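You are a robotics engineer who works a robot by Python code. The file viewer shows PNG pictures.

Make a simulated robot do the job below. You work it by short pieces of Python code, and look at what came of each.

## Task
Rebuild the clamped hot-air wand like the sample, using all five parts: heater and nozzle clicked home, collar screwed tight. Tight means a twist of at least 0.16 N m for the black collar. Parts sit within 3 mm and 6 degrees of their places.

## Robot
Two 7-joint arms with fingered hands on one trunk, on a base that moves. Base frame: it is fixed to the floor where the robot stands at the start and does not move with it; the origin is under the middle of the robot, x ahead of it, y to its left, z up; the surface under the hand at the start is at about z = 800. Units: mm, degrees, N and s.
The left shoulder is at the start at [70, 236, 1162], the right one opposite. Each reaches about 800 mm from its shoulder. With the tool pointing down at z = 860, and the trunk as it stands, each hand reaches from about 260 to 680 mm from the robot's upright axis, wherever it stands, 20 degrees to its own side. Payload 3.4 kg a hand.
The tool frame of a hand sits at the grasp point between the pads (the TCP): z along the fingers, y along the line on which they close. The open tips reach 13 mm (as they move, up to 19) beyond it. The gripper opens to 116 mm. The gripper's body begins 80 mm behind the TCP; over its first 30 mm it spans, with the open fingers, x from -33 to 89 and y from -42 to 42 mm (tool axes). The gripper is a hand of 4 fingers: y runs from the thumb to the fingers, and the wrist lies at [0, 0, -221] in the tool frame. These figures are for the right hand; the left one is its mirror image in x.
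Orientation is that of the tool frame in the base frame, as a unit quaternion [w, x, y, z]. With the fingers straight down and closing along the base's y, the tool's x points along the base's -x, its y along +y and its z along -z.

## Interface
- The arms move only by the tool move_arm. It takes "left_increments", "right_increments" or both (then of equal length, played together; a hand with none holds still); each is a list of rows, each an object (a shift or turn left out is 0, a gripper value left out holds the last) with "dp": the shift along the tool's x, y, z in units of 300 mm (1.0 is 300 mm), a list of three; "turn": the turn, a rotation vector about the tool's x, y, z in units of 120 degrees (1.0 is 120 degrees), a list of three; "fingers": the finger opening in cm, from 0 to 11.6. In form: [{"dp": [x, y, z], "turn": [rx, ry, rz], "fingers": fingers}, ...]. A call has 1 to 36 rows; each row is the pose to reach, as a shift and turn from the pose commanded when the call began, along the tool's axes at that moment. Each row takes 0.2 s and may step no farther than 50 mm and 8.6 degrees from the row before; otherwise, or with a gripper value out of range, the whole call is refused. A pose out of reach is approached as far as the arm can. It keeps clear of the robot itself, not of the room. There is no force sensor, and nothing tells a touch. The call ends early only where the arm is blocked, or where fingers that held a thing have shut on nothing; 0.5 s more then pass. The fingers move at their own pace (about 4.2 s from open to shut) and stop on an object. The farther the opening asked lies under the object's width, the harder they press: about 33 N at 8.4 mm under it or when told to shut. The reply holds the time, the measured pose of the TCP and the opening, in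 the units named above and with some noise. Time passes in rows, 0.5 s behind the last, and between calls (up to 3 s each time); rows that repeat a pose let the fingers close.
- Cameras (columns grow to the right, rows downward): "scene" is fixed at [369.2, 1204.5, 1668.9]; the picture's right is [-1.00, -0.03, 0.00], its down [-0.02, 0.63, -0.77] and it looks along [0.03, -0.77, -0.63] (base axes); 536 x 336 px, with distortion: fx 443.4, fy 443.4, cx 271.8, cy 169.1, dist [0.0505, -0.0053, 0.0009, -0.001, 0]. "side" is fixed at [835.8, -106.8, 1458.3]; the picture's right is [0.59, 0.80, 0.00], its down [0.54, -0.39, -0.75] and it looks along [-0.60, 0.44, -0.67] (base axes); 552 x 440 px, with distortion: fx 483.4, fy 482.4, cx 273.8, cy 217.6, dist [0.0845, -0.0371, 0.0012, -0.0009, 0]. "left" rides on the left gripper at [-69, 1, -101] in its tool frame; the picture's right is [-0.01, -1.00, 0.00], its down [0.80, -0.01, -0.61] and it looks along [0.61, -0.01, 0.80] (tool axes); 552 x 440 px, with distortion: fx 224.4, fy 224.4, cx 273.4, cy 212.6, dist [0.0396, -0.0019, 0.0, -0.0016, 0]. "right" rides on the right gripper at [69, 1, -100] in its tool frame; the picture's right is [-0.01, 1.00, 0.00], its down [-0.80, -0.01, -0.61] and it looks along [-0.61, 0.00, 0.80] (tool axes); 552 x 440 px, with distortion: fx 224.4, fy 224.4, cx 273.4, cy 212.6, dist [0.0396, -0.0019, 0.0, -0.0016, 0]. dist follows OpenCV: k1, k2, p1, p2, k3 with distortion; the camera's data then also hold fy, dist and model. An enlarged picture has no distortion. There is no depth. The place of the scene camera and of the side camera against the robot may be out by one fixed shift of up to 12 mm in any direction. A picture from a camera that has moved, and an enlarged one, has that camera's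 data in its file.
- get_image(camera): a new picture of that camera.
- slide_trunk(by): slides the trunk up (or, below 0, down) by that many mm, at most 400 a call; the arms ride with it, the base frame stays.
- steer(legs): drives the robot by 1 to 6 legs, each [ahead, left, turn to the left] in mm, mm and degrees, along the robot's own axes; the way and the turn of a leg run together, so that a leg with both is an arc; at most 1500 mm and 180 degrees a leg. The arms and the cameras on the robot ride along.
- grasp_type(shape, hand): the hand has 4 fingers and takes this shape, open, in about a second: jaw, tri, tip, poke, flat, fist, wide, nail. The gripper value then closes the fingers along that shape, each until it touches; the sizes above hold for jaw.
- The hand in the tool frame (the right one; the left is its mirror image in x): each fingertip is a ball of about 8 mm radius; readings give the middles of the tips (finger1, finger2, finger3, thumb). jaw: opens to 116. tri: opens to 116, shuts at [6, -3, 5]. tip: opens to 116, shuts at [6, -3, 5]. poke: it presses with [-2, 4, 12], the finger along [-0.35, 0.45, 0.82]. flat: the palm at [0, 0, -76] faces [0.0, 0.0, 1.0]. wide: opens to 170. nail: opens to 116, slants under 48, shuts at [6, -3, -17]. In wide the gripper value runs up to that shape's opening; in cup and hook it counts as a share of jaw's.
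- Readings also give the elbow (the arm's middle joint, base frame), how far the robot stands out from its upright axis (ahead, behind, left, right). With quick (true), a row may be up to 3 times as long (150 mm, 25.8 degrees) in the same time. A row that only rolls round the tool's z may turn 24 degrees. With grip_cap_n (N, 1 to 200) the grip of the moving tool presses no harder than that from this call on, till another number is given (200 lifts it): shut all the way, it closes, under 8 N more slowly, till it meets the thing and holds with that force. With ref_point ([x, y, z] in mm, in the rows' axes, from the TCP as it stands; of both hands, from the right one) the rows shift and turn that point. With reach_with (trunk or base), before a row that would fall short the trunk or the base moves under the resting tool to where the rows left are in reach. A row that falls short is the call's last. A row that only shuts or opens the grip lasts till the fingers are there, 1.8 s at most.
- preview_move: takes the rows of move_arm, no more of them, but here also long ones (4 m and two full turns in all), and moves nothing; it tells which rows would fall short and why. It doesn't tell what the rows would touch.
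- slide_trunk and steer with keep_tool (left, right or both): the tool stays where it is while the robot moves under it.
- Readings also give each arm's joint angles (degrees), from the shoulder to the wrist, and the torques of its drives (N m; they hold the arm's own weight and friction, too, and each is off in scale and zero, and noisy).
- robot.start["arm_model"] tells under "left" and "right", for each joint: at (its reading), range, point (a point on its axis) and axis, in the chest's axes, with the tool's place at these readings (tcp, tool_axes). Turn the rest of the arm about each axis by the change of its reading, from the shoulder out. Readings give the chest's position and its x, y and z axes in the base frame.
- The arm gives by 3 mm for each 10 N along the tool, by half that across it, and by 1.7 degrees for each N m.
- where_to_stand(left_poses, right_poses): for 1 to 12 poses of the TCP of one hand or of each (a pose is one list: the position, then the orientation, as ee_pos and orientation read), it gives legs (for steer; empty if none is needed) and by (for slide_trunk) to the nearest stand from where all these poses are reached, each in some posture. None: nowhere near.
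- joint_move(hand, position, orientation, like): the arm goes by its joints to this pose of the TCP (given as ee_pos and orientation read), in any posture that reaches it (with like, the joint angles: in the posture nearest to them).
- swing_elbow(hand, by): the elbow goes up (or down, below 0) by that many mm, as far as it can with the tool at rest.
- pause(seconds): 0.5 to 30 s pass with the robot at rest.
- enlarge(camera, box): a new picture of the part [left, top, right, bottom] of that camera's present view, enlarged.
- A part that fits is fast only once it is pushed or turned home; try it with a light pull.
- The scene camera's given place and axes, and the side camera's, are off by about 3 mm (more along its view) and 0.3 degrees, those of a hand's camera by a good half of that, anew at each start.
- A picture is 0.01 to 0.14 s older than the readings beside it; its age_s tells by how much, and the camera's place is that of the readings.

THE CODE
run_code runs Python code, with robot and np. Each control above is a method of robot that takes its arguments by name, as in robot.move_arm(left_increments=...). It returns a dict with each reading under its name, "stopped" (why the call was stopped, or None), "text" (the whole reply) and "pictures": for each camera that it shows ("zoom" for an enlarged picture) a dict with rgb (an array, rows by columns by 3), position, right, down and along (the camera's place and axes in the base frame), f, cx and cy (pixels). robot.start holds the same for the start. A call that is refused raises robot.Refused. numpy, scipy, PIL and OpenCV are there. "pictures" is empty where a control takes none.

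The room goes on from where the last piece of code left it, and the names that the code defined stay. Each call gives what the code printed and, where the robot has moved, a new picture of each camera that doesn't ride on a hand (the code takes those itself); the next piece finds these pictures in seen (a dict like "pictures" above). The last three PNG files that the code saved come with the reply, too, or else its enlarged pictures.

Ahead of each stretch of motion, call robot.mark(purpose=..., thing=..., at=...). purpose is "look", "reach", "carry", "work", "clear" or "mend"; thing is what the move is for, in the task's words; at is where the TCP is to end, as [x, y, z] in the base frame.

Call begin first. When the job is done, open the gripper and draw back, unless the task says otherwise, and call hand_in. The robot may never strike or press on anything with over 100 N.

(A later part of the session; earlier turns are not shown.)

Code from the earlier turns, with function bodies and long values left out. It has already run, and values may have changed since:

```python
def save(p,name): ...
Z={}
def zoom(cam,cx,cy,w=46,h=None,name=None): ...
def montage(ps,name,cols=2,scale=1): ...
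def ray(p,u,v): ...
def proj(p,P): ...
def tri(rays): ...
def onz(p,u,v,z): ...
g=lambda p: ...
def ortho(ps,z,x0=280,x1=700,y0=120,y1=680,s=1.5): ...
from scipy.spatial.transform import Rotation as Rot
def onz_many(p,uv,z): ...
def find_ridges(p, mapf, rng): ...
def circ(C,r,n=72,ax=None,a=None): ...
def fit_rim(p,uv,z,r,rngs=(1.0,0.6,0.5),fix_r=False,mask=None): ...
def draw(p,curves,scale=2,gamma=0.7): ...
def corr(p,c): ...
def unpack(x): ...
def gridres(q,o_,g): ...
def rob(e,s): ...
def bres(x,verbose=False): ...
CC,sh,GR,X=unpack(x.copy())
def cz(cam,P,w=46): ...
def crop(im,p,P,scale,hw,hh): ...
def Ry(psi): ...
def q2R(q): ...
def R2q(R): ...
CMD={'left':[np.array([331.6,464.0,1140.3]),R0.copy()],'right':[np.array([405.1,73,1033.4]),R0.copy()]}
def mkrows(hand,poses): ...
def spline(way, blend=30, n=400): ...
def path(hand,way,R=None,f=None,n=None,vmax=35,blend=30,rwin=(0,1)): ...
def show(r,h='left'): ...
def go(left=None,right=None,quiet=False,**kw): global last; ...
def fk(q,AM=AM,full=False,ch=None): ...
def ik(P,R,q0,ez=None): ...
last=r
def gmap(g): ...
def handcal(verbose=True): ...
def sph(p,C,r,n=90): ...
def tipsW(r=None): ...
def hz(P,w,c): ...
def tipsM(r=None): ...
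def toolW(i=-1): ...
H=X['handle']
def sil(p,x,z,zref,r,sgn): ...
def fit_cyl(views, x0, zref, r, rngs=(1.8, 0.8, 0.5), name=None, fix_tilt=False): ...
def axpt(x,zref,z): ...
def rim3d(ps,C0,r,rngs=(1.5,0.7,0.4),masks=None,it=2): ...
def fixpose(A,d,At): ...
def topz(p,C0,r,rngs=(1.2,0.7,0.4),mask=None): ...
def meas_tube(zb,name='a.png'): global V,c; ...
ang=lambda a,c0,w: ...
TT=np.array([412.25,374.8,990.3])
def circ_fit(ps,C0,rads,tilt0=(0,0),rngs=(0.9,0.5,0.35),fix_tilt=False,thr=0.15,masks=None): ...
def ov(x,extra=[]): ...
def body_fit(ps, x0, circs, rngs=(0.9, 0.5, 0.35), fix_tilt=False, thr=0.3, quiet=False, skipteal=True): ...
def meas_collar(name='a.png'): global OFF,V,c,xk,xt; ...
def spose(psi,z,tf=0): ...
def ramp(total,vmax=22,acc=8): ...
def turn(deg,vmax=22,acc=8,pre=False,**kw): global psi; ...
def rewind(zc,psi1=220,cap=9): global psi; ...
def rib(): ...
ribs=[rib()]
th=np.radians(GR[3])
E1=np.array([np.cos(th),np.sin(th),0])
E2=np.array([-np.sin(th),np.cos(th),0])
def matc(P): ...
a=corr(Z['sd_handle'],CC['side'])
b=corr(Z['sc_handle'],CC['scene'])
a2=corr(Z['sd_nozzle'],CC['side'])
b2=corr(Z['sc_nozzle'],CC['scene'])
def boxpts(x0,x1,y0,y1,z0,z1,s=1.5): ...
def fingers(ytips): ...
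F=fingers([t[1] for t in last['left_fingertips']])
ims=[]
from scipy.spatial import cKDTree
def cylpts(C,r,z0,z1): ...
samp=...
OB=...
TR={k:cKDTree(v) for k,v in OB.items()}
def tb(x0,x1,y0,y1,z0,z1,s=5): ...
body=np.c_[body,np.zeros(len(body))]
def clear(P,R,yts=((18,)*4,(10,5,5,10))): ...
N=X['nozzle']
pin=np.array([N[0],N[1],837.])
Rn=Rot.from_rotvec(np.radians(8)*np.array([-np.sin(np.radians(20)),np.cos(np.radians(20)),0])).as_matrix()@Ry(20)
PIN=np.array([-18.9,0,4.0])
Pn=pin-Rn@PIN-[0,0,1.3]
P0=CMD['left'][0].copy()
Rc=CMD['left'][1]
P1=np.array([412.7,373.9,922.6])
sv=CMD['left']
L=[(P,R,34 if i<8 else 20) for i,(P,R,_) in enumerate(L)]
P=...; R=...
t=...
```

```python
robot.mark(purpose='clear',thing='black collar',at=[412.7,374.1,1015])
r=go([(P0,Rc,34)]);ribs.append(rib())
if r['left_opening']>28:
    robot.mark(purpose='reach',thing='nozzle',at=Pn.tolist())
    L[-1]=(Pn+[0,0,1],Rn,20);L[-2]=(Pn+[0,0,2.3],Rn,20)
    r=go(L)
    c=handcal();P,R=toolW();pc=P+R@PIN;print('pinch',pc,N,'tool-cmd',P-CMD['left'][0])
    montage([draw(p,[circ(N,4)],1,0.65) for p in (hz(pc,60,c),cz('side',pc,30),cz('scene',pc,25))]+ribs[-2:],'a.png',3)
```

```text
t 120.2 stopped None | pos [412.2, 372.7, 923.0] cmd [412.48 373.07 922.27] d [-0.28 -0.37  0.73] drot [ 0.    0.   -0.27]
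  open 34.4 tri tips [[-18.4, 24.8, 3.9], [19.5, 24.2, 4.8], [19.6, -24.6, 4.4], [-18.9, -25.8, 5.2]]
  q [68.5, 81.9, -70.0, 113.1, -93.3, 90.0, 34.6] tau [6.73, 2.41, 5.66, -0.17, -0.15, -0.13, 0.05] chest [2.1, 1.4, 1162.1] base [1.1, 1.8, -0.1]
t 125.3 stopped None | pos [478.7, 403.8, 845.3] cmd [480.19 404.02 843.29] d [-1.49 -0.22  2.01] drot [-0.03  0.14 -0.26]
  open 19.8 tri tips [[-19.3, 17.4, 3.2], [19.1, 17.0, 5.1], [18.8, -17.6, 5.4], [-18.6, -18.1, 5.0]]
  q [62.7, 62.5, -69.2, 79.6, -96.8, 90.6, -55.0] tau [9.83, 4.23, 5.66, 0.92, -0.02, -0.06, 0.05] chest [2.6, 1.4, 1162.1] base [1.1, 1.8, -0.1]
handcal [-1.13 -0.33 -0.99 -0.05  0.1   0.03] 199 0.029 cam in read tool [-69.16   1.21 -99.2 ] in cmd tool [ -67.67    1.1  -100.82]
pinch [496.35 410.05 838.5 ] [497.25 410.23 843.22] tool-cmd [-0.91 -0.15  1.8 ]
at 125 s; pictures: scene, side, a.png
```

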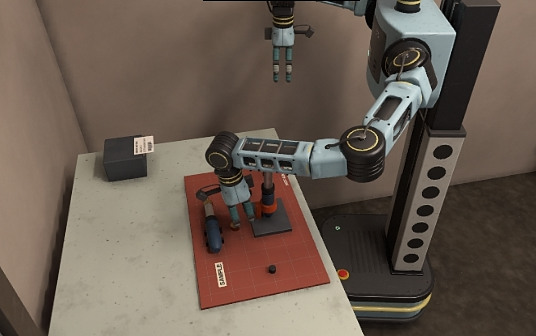

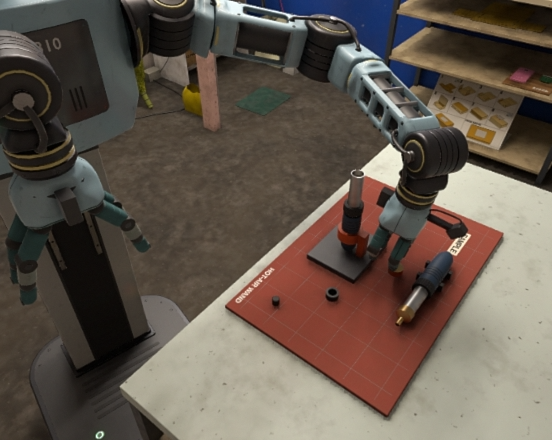

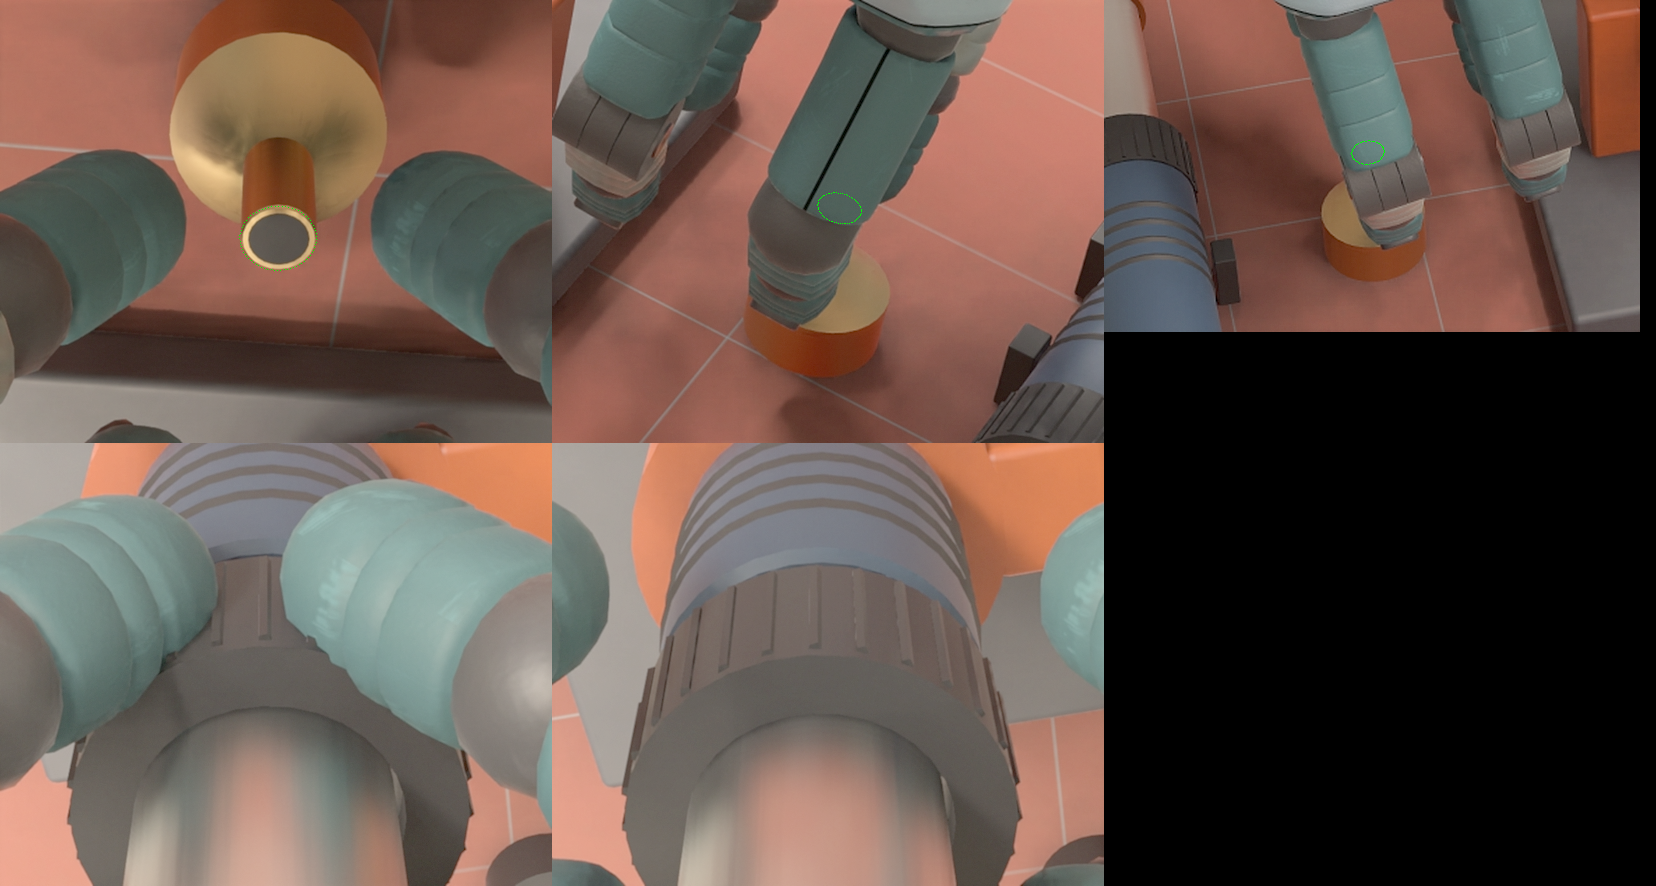

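```python
ps=cz('side',H+[0,0,45],30)
Ci,ri,e=fit_rim(ps,proj(ps,TT)[0],H[2]+68,9.5,rngs=(0.7,0.5,0.4));print('tube top',Ci-H,ri,e);TT=Ci.copy()
P=CMD['left'][0]+[0.55,0.2,-1.9]
r=go([(P,Rn,20),(P,Rn,20),(P,Rn,0),(P,Rn,0)],grip_cap_n=14)
c=handcal();P,R=toolW();pc=P+R@PIN;print('pinch',pc,N,'tool-cmd',P-CMD['left'][0])
NB=N-[0,0,33]
V=[hz(pc-[0,0,12],55,c),cz('side',NB+[0,0,12],24),cz('scene',NB+[0,0,12],20)]
V0=[corr(Z['sd_nozzle'],CC['side']),corr(Z['sc_nozzle'],CC['scene']),corr(Z['r2'],CC['right'])]
for p in V0:
    print(fit_rim(p,proj(p,NB)[0],NB[2],12.8,mask=lambda a:ang(a,np.degrees(np.arctan2(*(p['position']-NB)[1::-1])),85)))
for rr in(12.6,12.75,12.9):
    x1=body_fit(V0,np.r_[NB+[0,0,12.7],0,0],[(rr,0,180)],fix_tilt=True);print(rr,x1[:3]-NB)
montage([draw(p,[circ(N,4),circ(NB,12.75),circ(NB+[0,0,12.7],12.75)],2,0.65)[:,280:830] for p in V],'a.png',3)
```

```text
tube top [-0.29 -0.15 68.  ] 9.612268224890922 0.008033967673012121
t 127.4 stopped None | pos [479.3, 404.9, 841.5] cmd [480.74 404.22 841.39] d [-1.44  0.68  0.11] drot [-0.03  0.14 -0.26]
  open 1.5 tri tips [[-18.9, 10.5, 4.1], [18.8, 4.8, 4.4], [19.2, -5.9, 2.8], [-18.8, -6.8, 3.7]]
  q [62.5, 62.4, -69.3, 79.3, -96.9, 90.3, -55.1] tau [10.46, 3.74, 5.81, 0.67, 0.02, 0.01, 0.02] chest [2.6, 1.4, 1162.1] base [1.1, 1.8, -0.1]
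handcal [-0.75  0.22 -1.1   0.12  0.2   0.09] 205 0.026 cam in read tool [ -68.24    1.09 -100.68] in cmd tool [ -67.37    1.81 -100.46]
pinch [496.41 410.77 836.24] [497.25 410.23 843.22] tool-cmd [-1.41  0.37  1.43]
(array([497.37, 410.15, 810.22]), np.float64(12.763542155223572), np.float64(0.04991058711931551))
(array([497.26, 410.23, 810.22]), np.float64(12.787285696469404), np.float64(0.058486100973284216))
(array([497.29, 410.22, 810.22]), np.float64(12.773961454652705), np.float64(0.05542093567221329))
body [497.37 410.26 822.44] off [ 84.74  35.94 -99.83] tilt [-0.  0.] [(106, 0.13), (106, 0.11), (107, 0.14)]
12.6 [ 0.12  0.03 12.23]
body [497.3  410.26 822.61] off [ 84.67  35.93 -99.66] tilt [-0. -0.] [(107, 0.07), (106, 0.07), (110, 0.07)]
12.75 [ 0.05  0.03 12.4 ]
body [497.29 410.25 822.68] off [ 84.67  35.93 -99.6 ] tilt [-0.  0.] [(107, 0.09), (106, 0.08), (109, 0.09)]
12.9 [ 0.04  0.03 12.46]
at 127 s; pictures: scene, side, a.png
```

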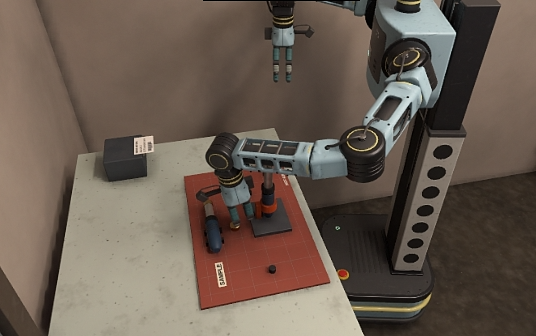

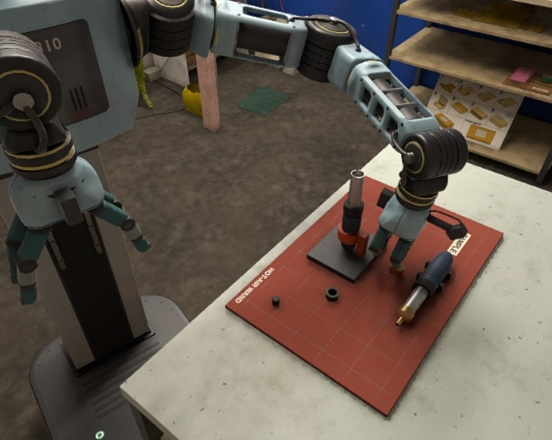

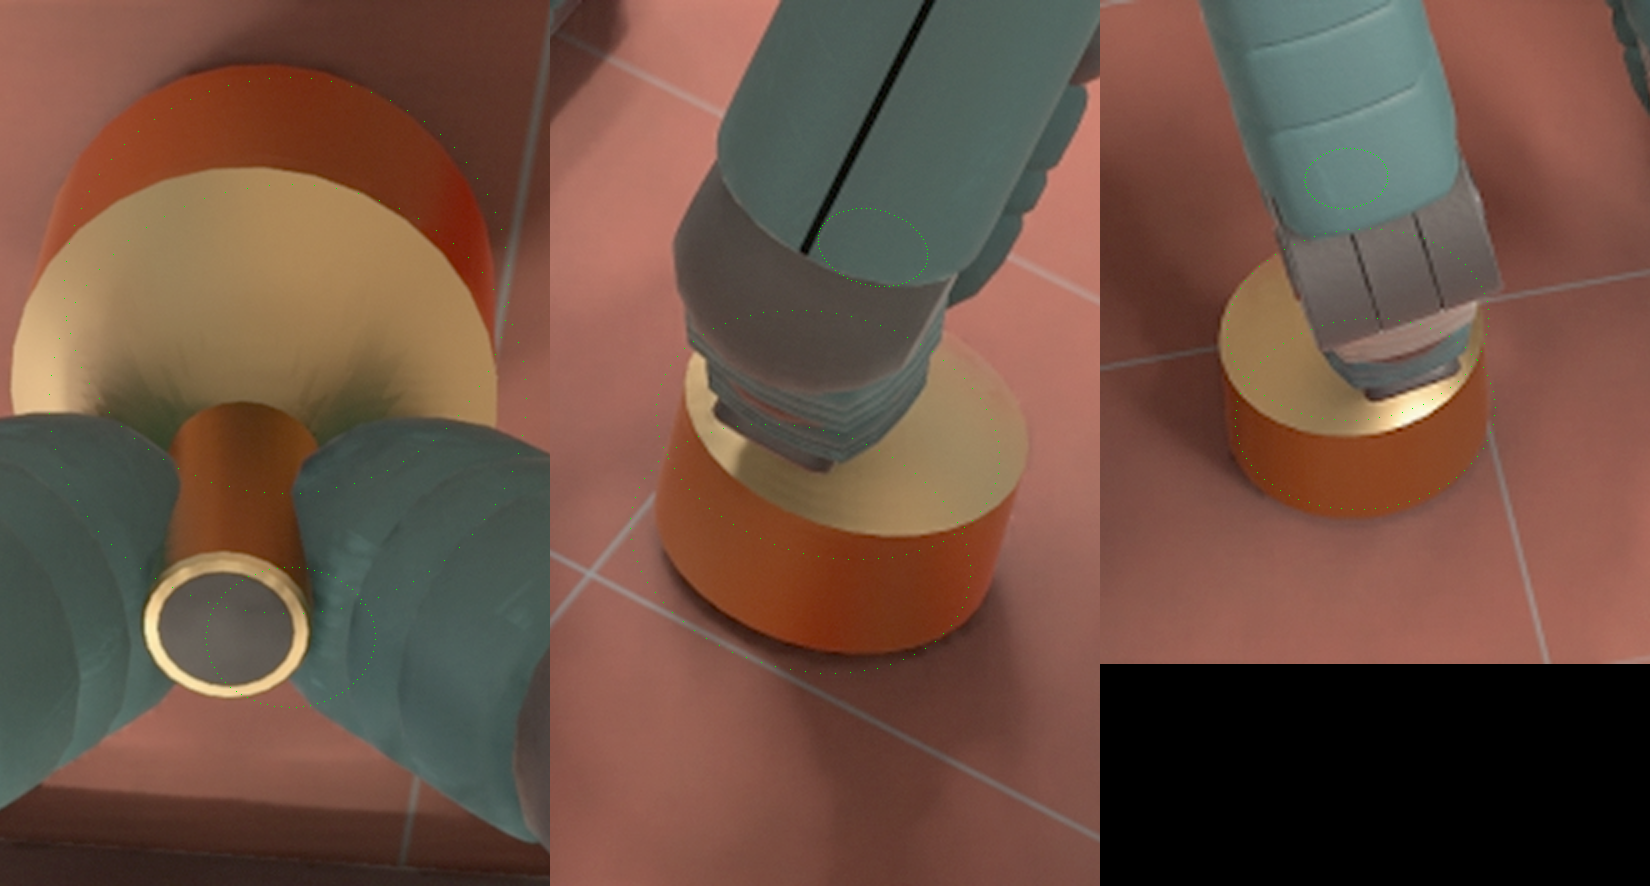

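```python
robot.mark(purpose='carry',thing='nozzle',at=[394.8,366,1011])
P0=CMD['left'][0].copy();Ph=np.array([394.8,366.0,1028])
L=path('left',[P0+[0,0,45],P0+[8,2,198],Ph+[0,0,12],Ph],n=17,blend=[25,50,11])
r=go(L)
NOZ=[(12.78,0,85),(12.78,12.45,115),(3.15,33,180)]
def meas_noz(x0,rngs=(2.0,1.2,0.7,0.4,0.35)):
    global c,V,xn
    c=handcal(False);P,R=toolW();print('tool',P,'tool-cmd',P-CMD['left'][0],'rot',np.degrees(Rot.from_matrix(R@CMD['left'][1].T).as_rotvec()))
    B=np.array(x0[:3]);V=[hz(B+[0,0,14],55,c),cz('side',B+[0,0,8],24),cz('scene',B+[0,0,8],20)]
    xn=body_fit(V,x0,NOZ[:2],rngs=rngs[:3],quiet=True)
    xn=body_fit(V,xn,NOZ[:2],rngs=rngs[3:]);print('in tool',R.T@(xn[:3]-P))
    ax=np.array([xn[3],xn[4],1]);ax/=np.linalg.norm(ax)
    montage([draw(p,[circ(xn[:3]+dz*ax,rr,ax=ax) for rr,dz,_ in NOZ]+[circ(TT,10.97)],2,0.65)[:,280:830] for p in V],'a.png',3)
c=handcal(False);P,R=toolW()
meas_noz(np.r_[P+R@[-19.8,1.9,4]-[0,0,25.6],0,0.02])
xt2=fit_cyl([(hz(H+[0,0,45],50,c),935,975),(cz('side',H+[0,0,35],26),935,982),(cz('scene',H+[0,0,35],22),935,982)],TT[:2],990.3,10.97,rngs=(1,0.6,0.5))
```

```text
t 131.4 stopped None | pos [394.5, 367.4, 1029.2] cmd [ 394.8  366.  1028. ] d [-0.3  1.4  1.2] drot [-0.03  0.14 -0.26]
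  open 1.0 tri tips [[-19.7, 9.9, 3.5], [18.8, 4.8, 4.4], [19.2, -5.9, 2.8], [-18.8, -6.8, 3.7]]
  q [85.2, 78.0, -69.2, 107.8, -79.4, 110.7, -37.9] tau [7.84, 0.06, 6.1, -0.72, 0.07, 0.08, 0.04] chest [2.2, 1.4, 1162.2] base [1.1, 1.8, -0.1]
tool [ 393.76  366.71 1029.53] tool-cmd [-1.04  0.71  1.53] rot [ 0.25  0.05 -0.2 ]
body [412.26 373.82 998.06] off [-0.36 -0.5  75.78] tilt [-0.44  2.91] [(119, 0.05), (134, 0.05), (130, 0.11)]
in tool [-23.98   0.29  28.43]
axis at z=990.3 [412.34 374.2 ] off [-0.28 -0.12] tilt deg [0.03 0.07] r 10.99 [(50, 0.04), (50, 0.07), (50, 0.07)]
at 131 s; pictures: scene, side, a.png
```

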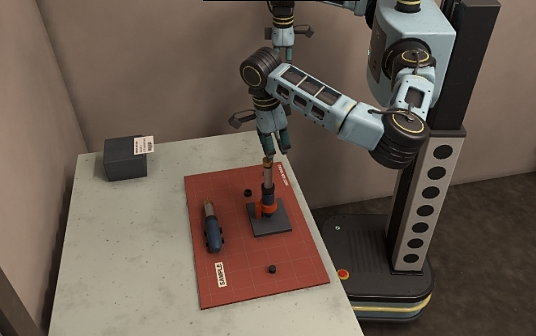

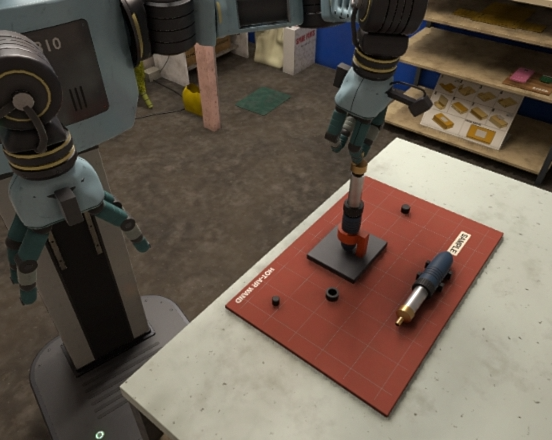

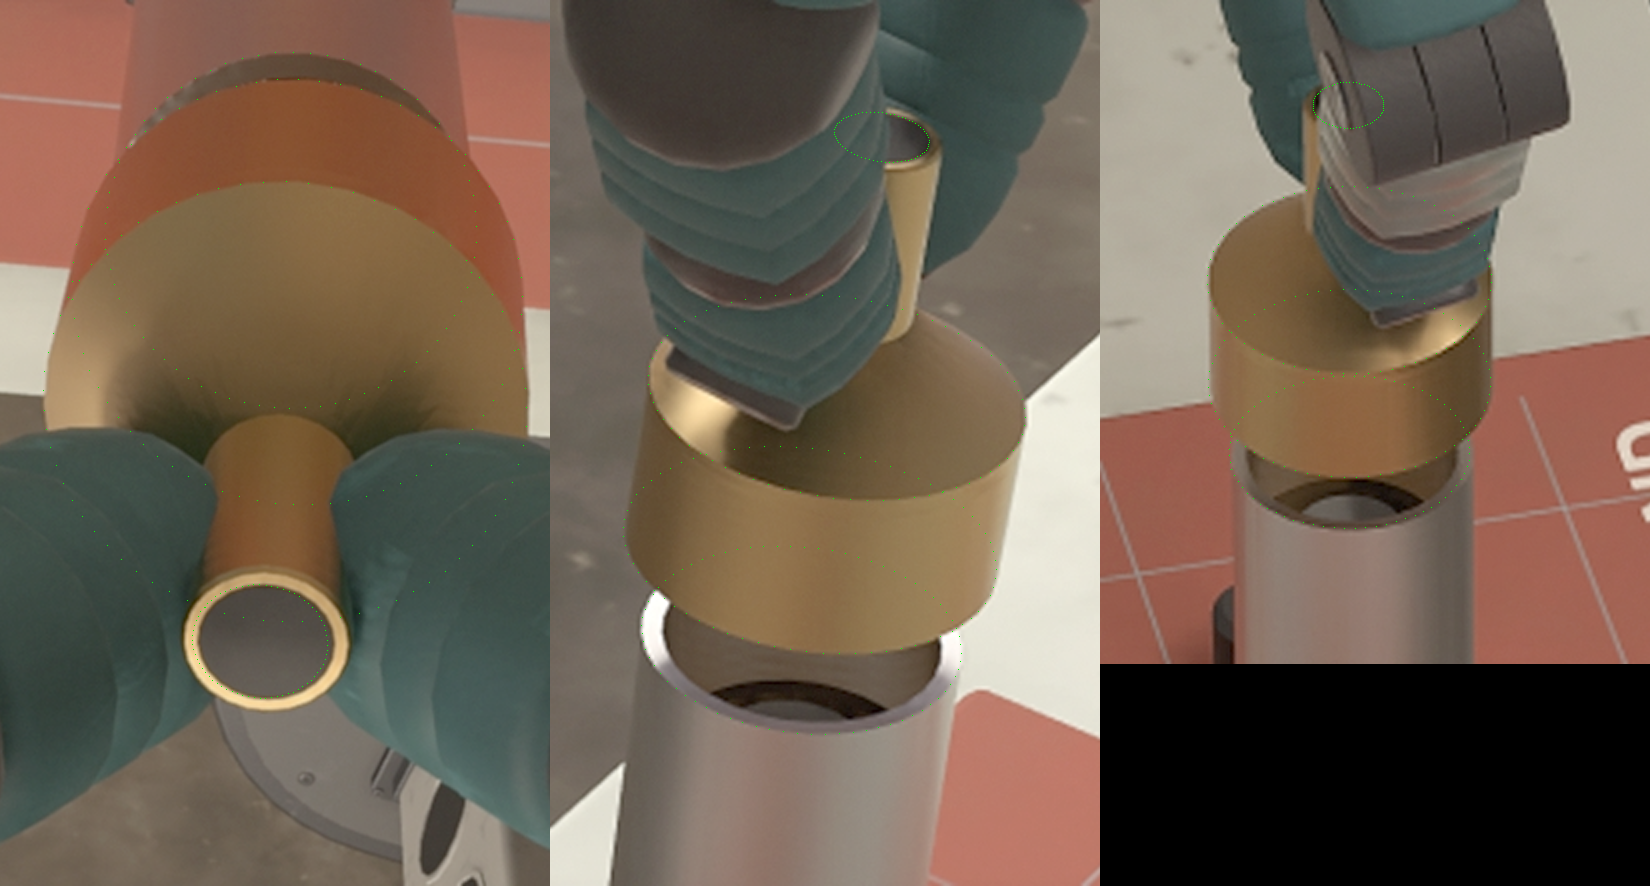

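```python
TT=np.array([412.34,374.19,990.28])
P,R=fixpose(xn[:3],[xn[3],xn[4]*0.9,1],TT+[0,0,1.3]);print(P)
r=go(path('left',[P],R=R,n=4))
meas_noz(np.r_[TT+[0,0,1.3],0,0])
```

```text
[ 395.11  365.   1021.27]
t 132.6 stopped None | pos [395.1, 366.0, 1021.5] cmd [ 395.11  365.   1021.27] d [-0.01  1.    0.23] drot [-0.01 -0.06 -0.22]
  open 1.0 tri tips [[-19.7, 9.9, 3.5], [18.8, 4.8, 4.4], [19.2, -5.9, 2.8], [-18.8, -6.8, 3.7]]
  q [84.8, 77.0, -69.8, 108.8, -81.7, 111.2, -36.5] tau [7.35, 0.09, 5.6, -0.14, -0.08, -0.06, 0.03] chest [2.2, 1.4, 1162.2] base [1.1, 1.8, -0.1]
tool [ 394.62  365.92 1023.14] tool-cmd [-0.48  0.92  1.87] rot [ 0.29 -0.11 -0.16]
body [412.98 374.48 992.05] off [ 0.35  0.16 69.77] tilt [0.02 0.16] [(121, 0.04), (134, 0.07), (129, 0.1)]
in tool [-23.97   0.27  28.32]
at 133 s; pictures: scene, side, a.png
```

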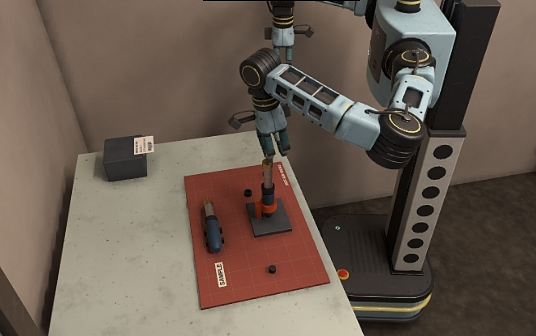

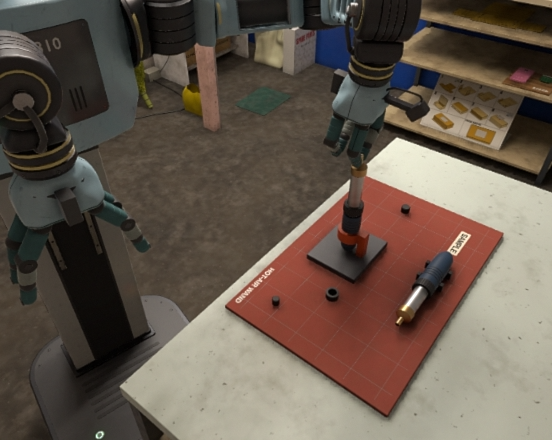

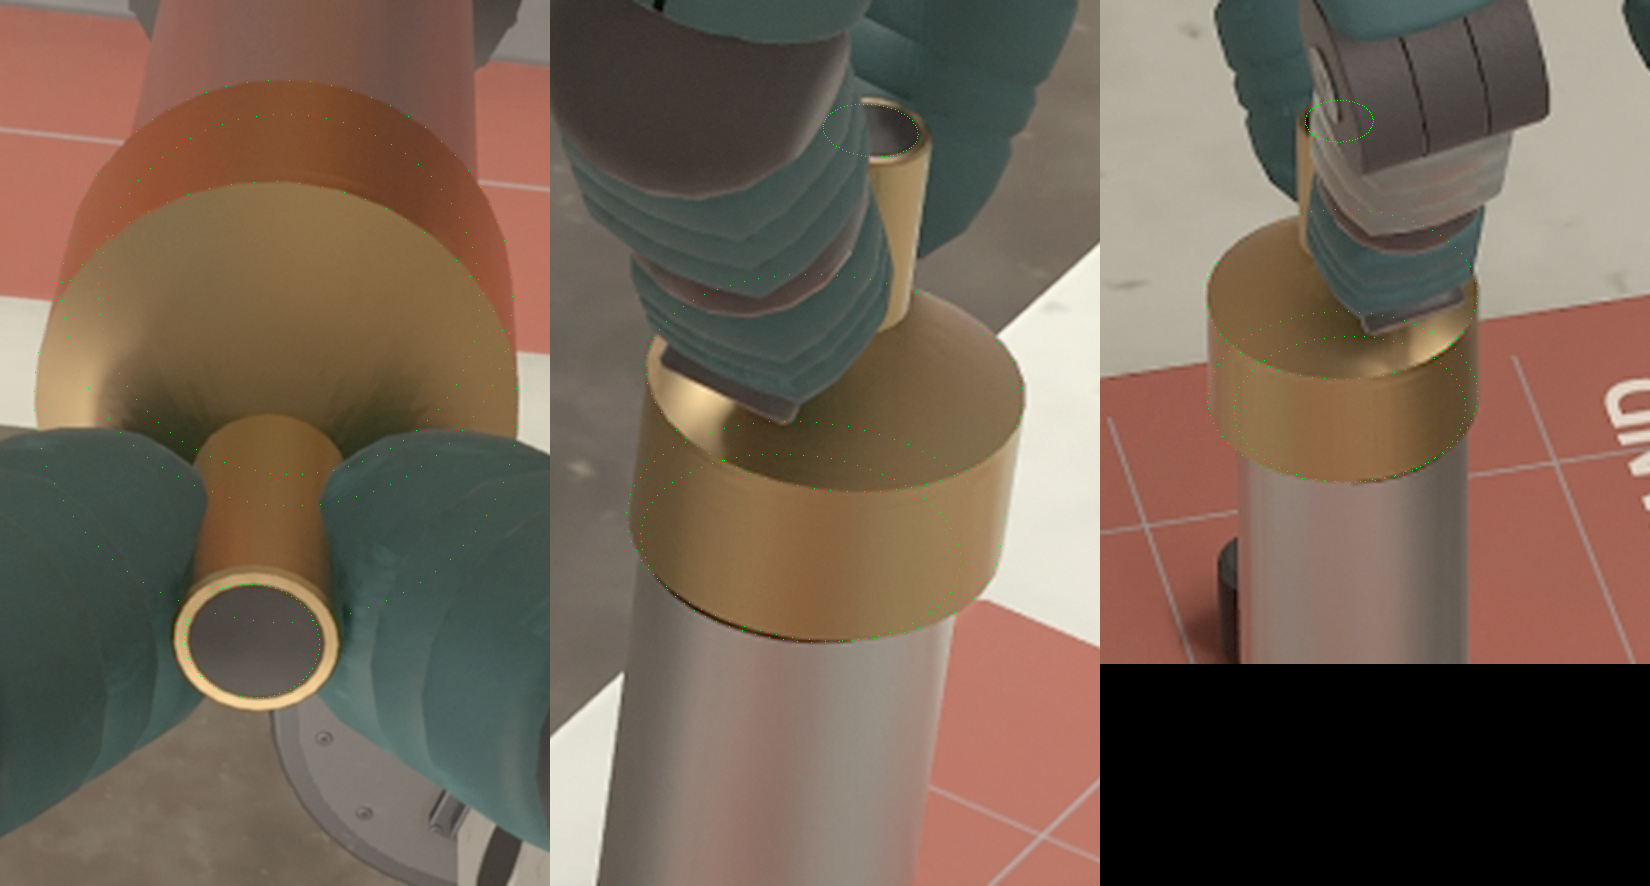

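```python
P0=CMD['left'][0].copy();Rz_=CMD['left'][1]
r=go([(P0+[-0.3,-0.15,-0.7],Rz_,None),(P0+[-0.5,-0.25,-1.3],Rz_,None)])
meas_noz(np.r_[TT+[0,0,0.5],0,0]);print('vs tube',xn[:3]-TT)
```

```text
t 133.4 stopped None | pos [393.1, 365.3, 1020.0] cmd [ 394.61  364.75 1019.97] d [-1.51  0.55  0.03] drot [ 0.02 -0.17 -0.09]
  open 1.0 tri tips [[-19.7, 9.9, 3.5], [18.8, 4.8, 4.4], [19.2, -5.9, 2.8], [-19.7, -8.0, 4.0]]
  q [84.7, 77.1, -69.9, 109.1, -81.8, 111.0, -36.3] tau [7.41, 1.03, 5.71, -0.19, -0.01, -0.05, 0.03] chest [2.2, 1.4, 1162.2] base [1.1, 1.8, -0.1]
tool [ 394.01  365.33 1021.88] tool-cmd [-0.6   0.58  1.92] rot [ 0.36 -0.11 -0.15]
body [412.35 374.2  991.  ] off [-0.28 -0.12 68.72] tilt [ 0.73 -0.89] [(121, 0.06), (133, 0.13), (131, 0.07)]
in tool [-24.03   0.54  28.13]
vs tube [0.01 0.01 0.72]
at 133 s; pictures: scene, side, a.png
```

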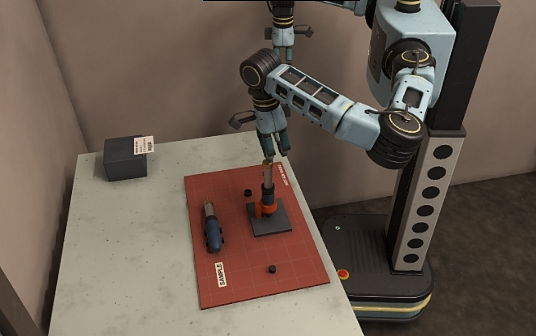

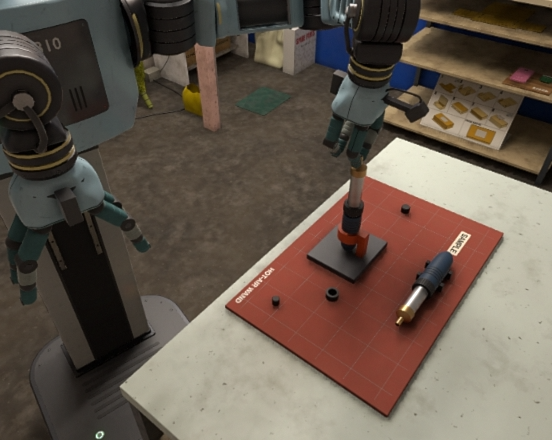

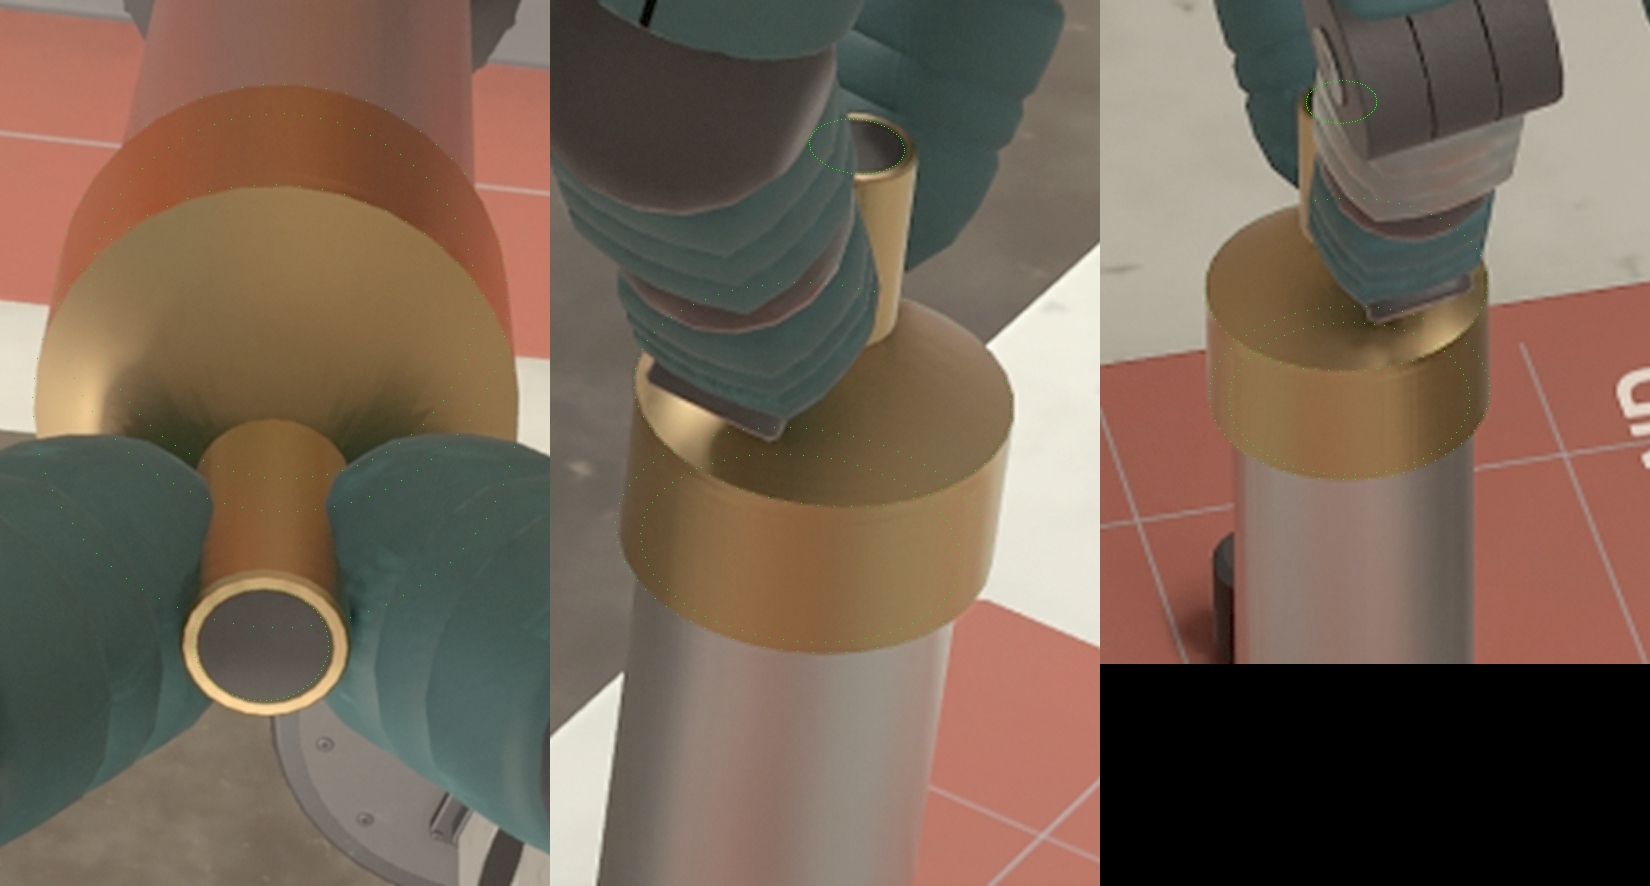

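```python
P0=CMD['left'][0].copy()
r=go([(P0+[0,0,-dz],Rz_,None) for dz in (0.8,1.8,3,4.2)])
def meas_noz2():
    c_=handcal(False);P,R=toolW();meas_noz(np.r_[TT[0],TT[1],(P+R@[-24,0.5,27.8])[2],0,0]);print('vs tube',xn[:3]-TT)
meas_noz2()
```

```text
t 134.4 stopped None | pos [394.3, 365.5, 1017.0] cmd [ 394.61  364.75 1015.77] d [-0.31  0.75  1.23] drot [ 0.12 -0.04  0.02]
  open 1.0 tri tips [[-19.7, 9.9, 3.5], [18.8, 4.8, 4.4], [19.2, -5.9, 2.8], [-19.7, -8.0, 4.0]]
  q [84.2, 77.3, -70.1, 109.3, -82.1, 110.4, -36.4] tau [6.83, 0.28, 5.22, -0.67, -0.13, -0.06, -0.02] chest [2.0, 1.1, 1162.3] base [1.1, 1.8, -0.1]
tool [ 393.84  365.24 1018.35] tool-cmd [-0.76  0.49  2.59] rot [ 0.36 -0.16 -0.14]
body [412.37 374.13 987.67] off [-0.26 -0.19 65.4 ] tilt [-0.61 -0.88] [(119, 0.08), (134, 0.05), (130, 0.13)]
in tool [-24.15   0.5   27.92]
vs tube [ 0.03 -0.06 -2.61]
at 134 s; pictures: scene, side, a.png
```

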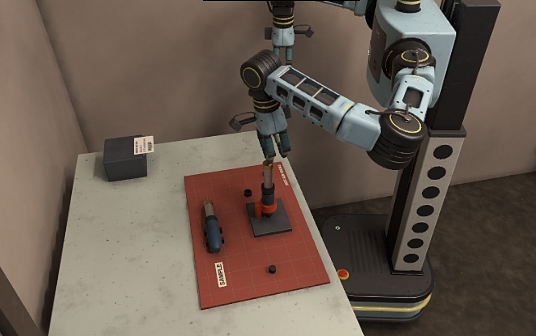

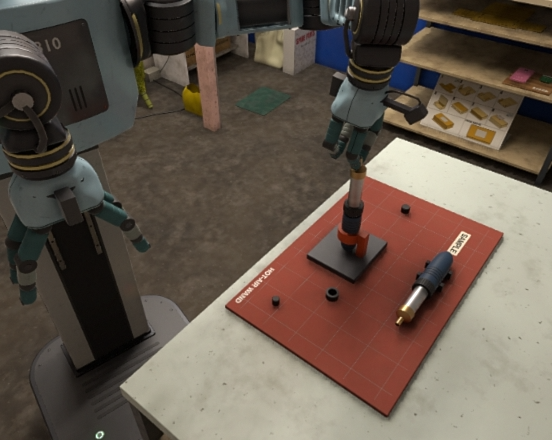

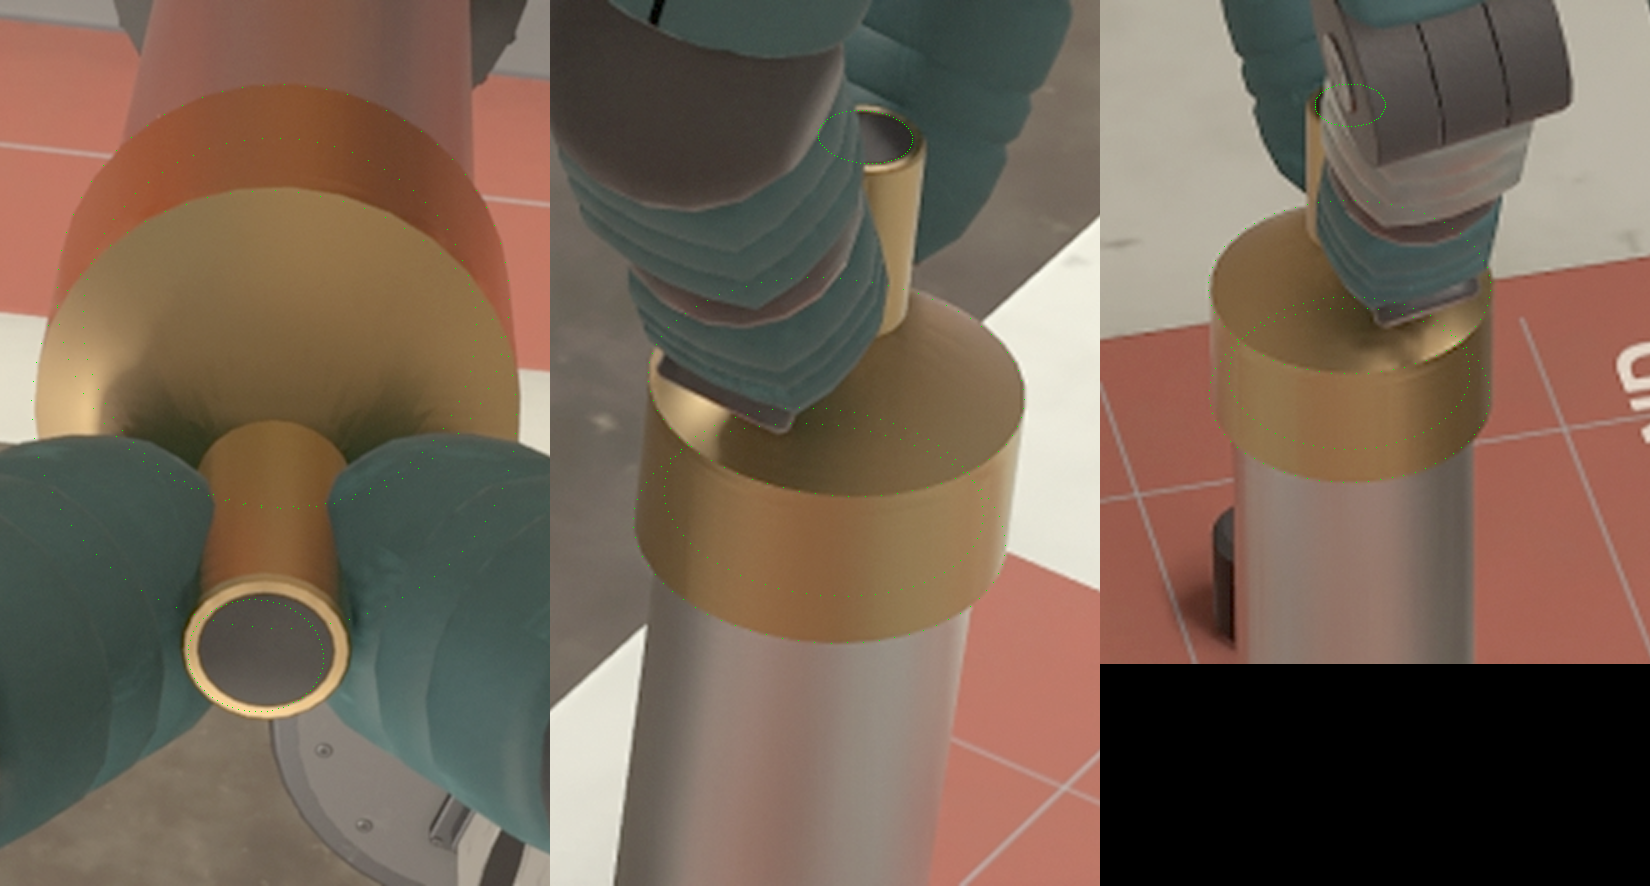

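```python
P0=CMD['left'][0].copy()
robot.mark(purpose='work',thing='nozzle',at=(P0+[0.15,0.2,-11]).tolist())
r=go([(P0+[0.15,0.2,-dz],Rz_,None) for dz in (1.5,3.3,5.2,7,8.6,10,11)],grip_cap_n=18)
meas_noz2()
```

```text
t 136.0 stopped None | pos [395.3, 364.6, 1008.2] cmd [ 394.76  364.95 1004.77] d [ 0.54 -0.35  3.43] drot [ 0.31 -0.47 -0.13]
  open 1.5 tri tips [[-19.7, 9.9, 3.5], [18.7, 5.1, 3.0], [19.2, -5.9, 2.8], [-18.9, -6.9, 3.4]]
  q [83.2, 77.6, -70.5, 109.7, -83.0, 108.8, -36.7] tau [4.28, 1.27, 3.07, -0.32, -0.15, -0.24, -0.01] chest [1.3, 0.5, 1162.1] base [1.1, 1.8, -0.1]
tool [ 394.41  365.   1009.58] tool-cmd [-0.34  0.05  4.82] rot [ 0.5  -0.54 -0.11]
body [412.2  374.4  979.97] off [-0.43  0.08 57.69] tilt [ 2.54 -2.35] [(120, 0.04), (133, 0.04), (129, 0.13)]
in tool [-23.32   1.27  27.12]
vs tube [ -0.14   0.21 -10.31]
at 136 s; pictures: scene, side, a.png
```

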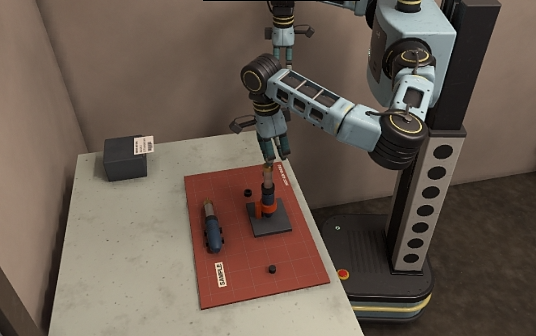

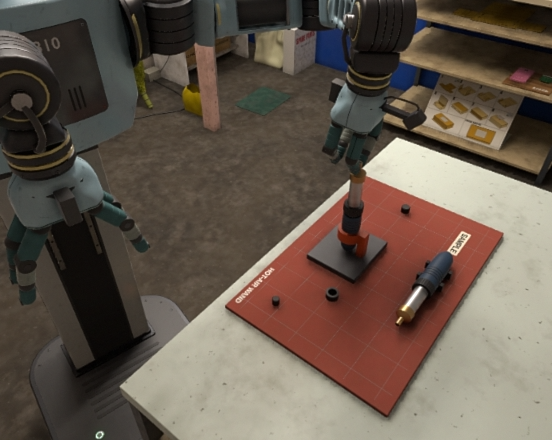

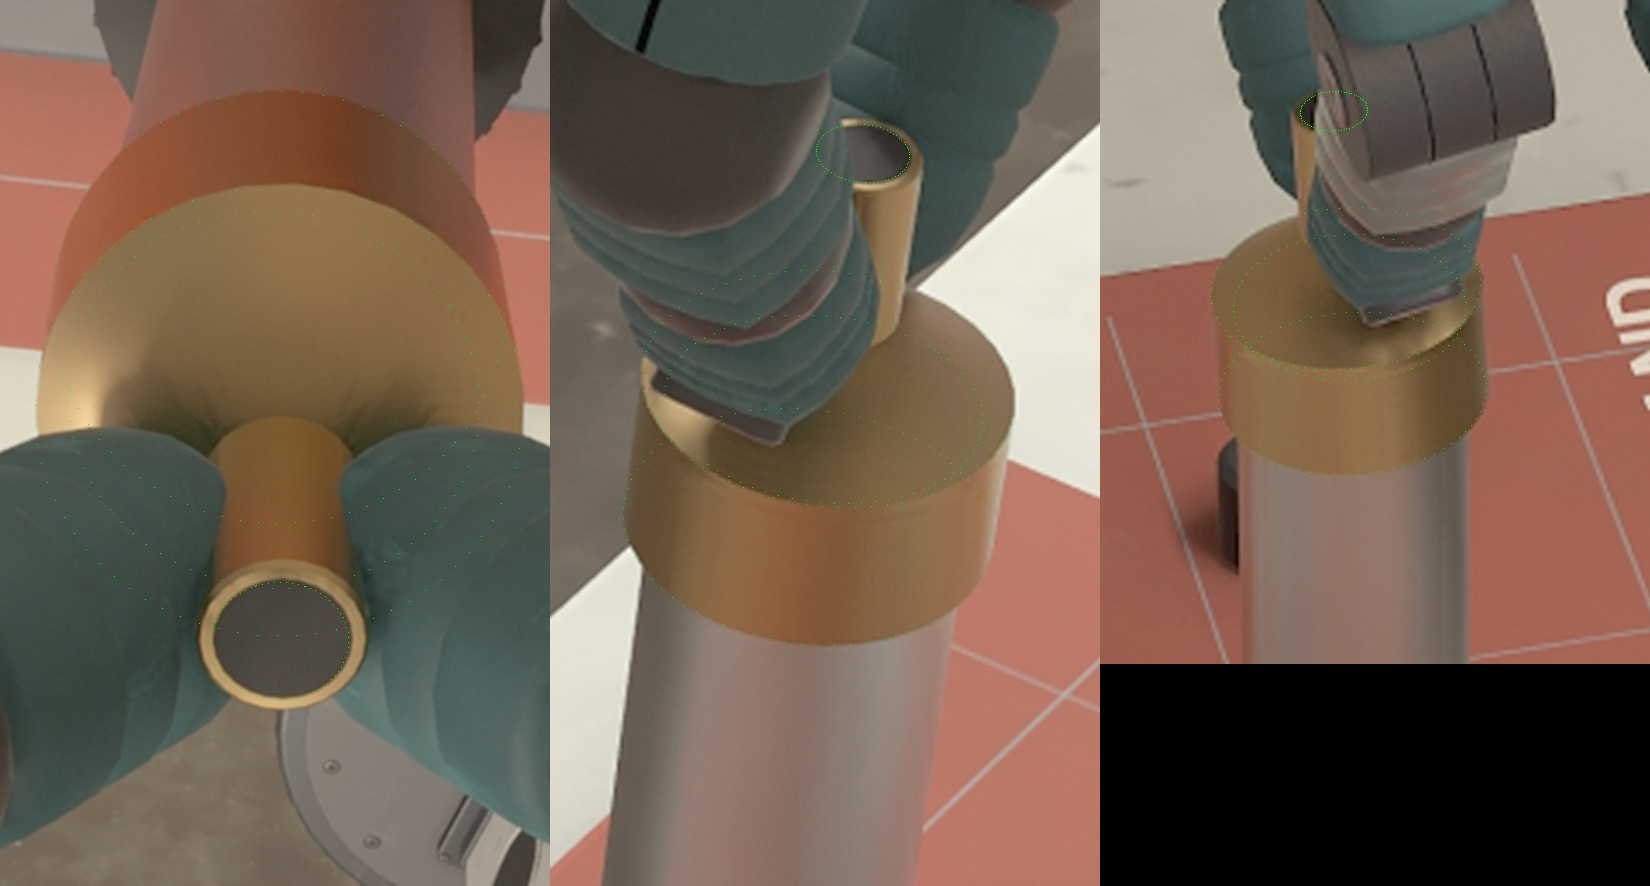

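```python
P0=CMD['left'][0].copy()
r=go([(P0+[-0.5,0.5,-0.5],Rz_,None),(P0+[-1,1,-1.2],Rz_,None),(P0+[-1.1,1.1,-2.1],Rz_,None),(P0+[-1.1,1.1,-3],Rz_,None)])
meas_noz2()
```

```text
t 136.8 stopped None | pos [393.4, 364.2, 1008.7] cmd [ 393.66  366.05 1001.77] d [-0.26 -1.85  6.93] drot [ 0.09 -0.62 -0.23]
  open 1.7 tri tips [[-18.8, 9.5, 4.5], [18.7, 5.1, 3.0], [19.2, -5.9, 2.8], [-18.9, -6.9, 3.4]]
  q [83.0, 78.1, -70.5, 110.0, -83.0, 108.4, -36.8] tau [2.73, 1.7, 1.64, -0.25, -0.22, 0.24, 0.01] chest [3.1, 0.1, 1162.1] base [1.1, 1.8, -0.1]
tool [ 393.76  365.19 1009.27] tool-cmd [ 0.11 -0.86  7.51] rot [ 0.44 -0.77 -0.13]
body [412.01 374.47 979.55] off [-0.62  0.15 57.27] tilt [ 1.48 -2.13] [(120, 0.04), (132, 0.07), (129, 0.11)]
in tool [-23.62   1.07  27.26]
vs tube [ -0.33   0.28 -10.73]
at 137 s; pictures: scene, side, a.png
```

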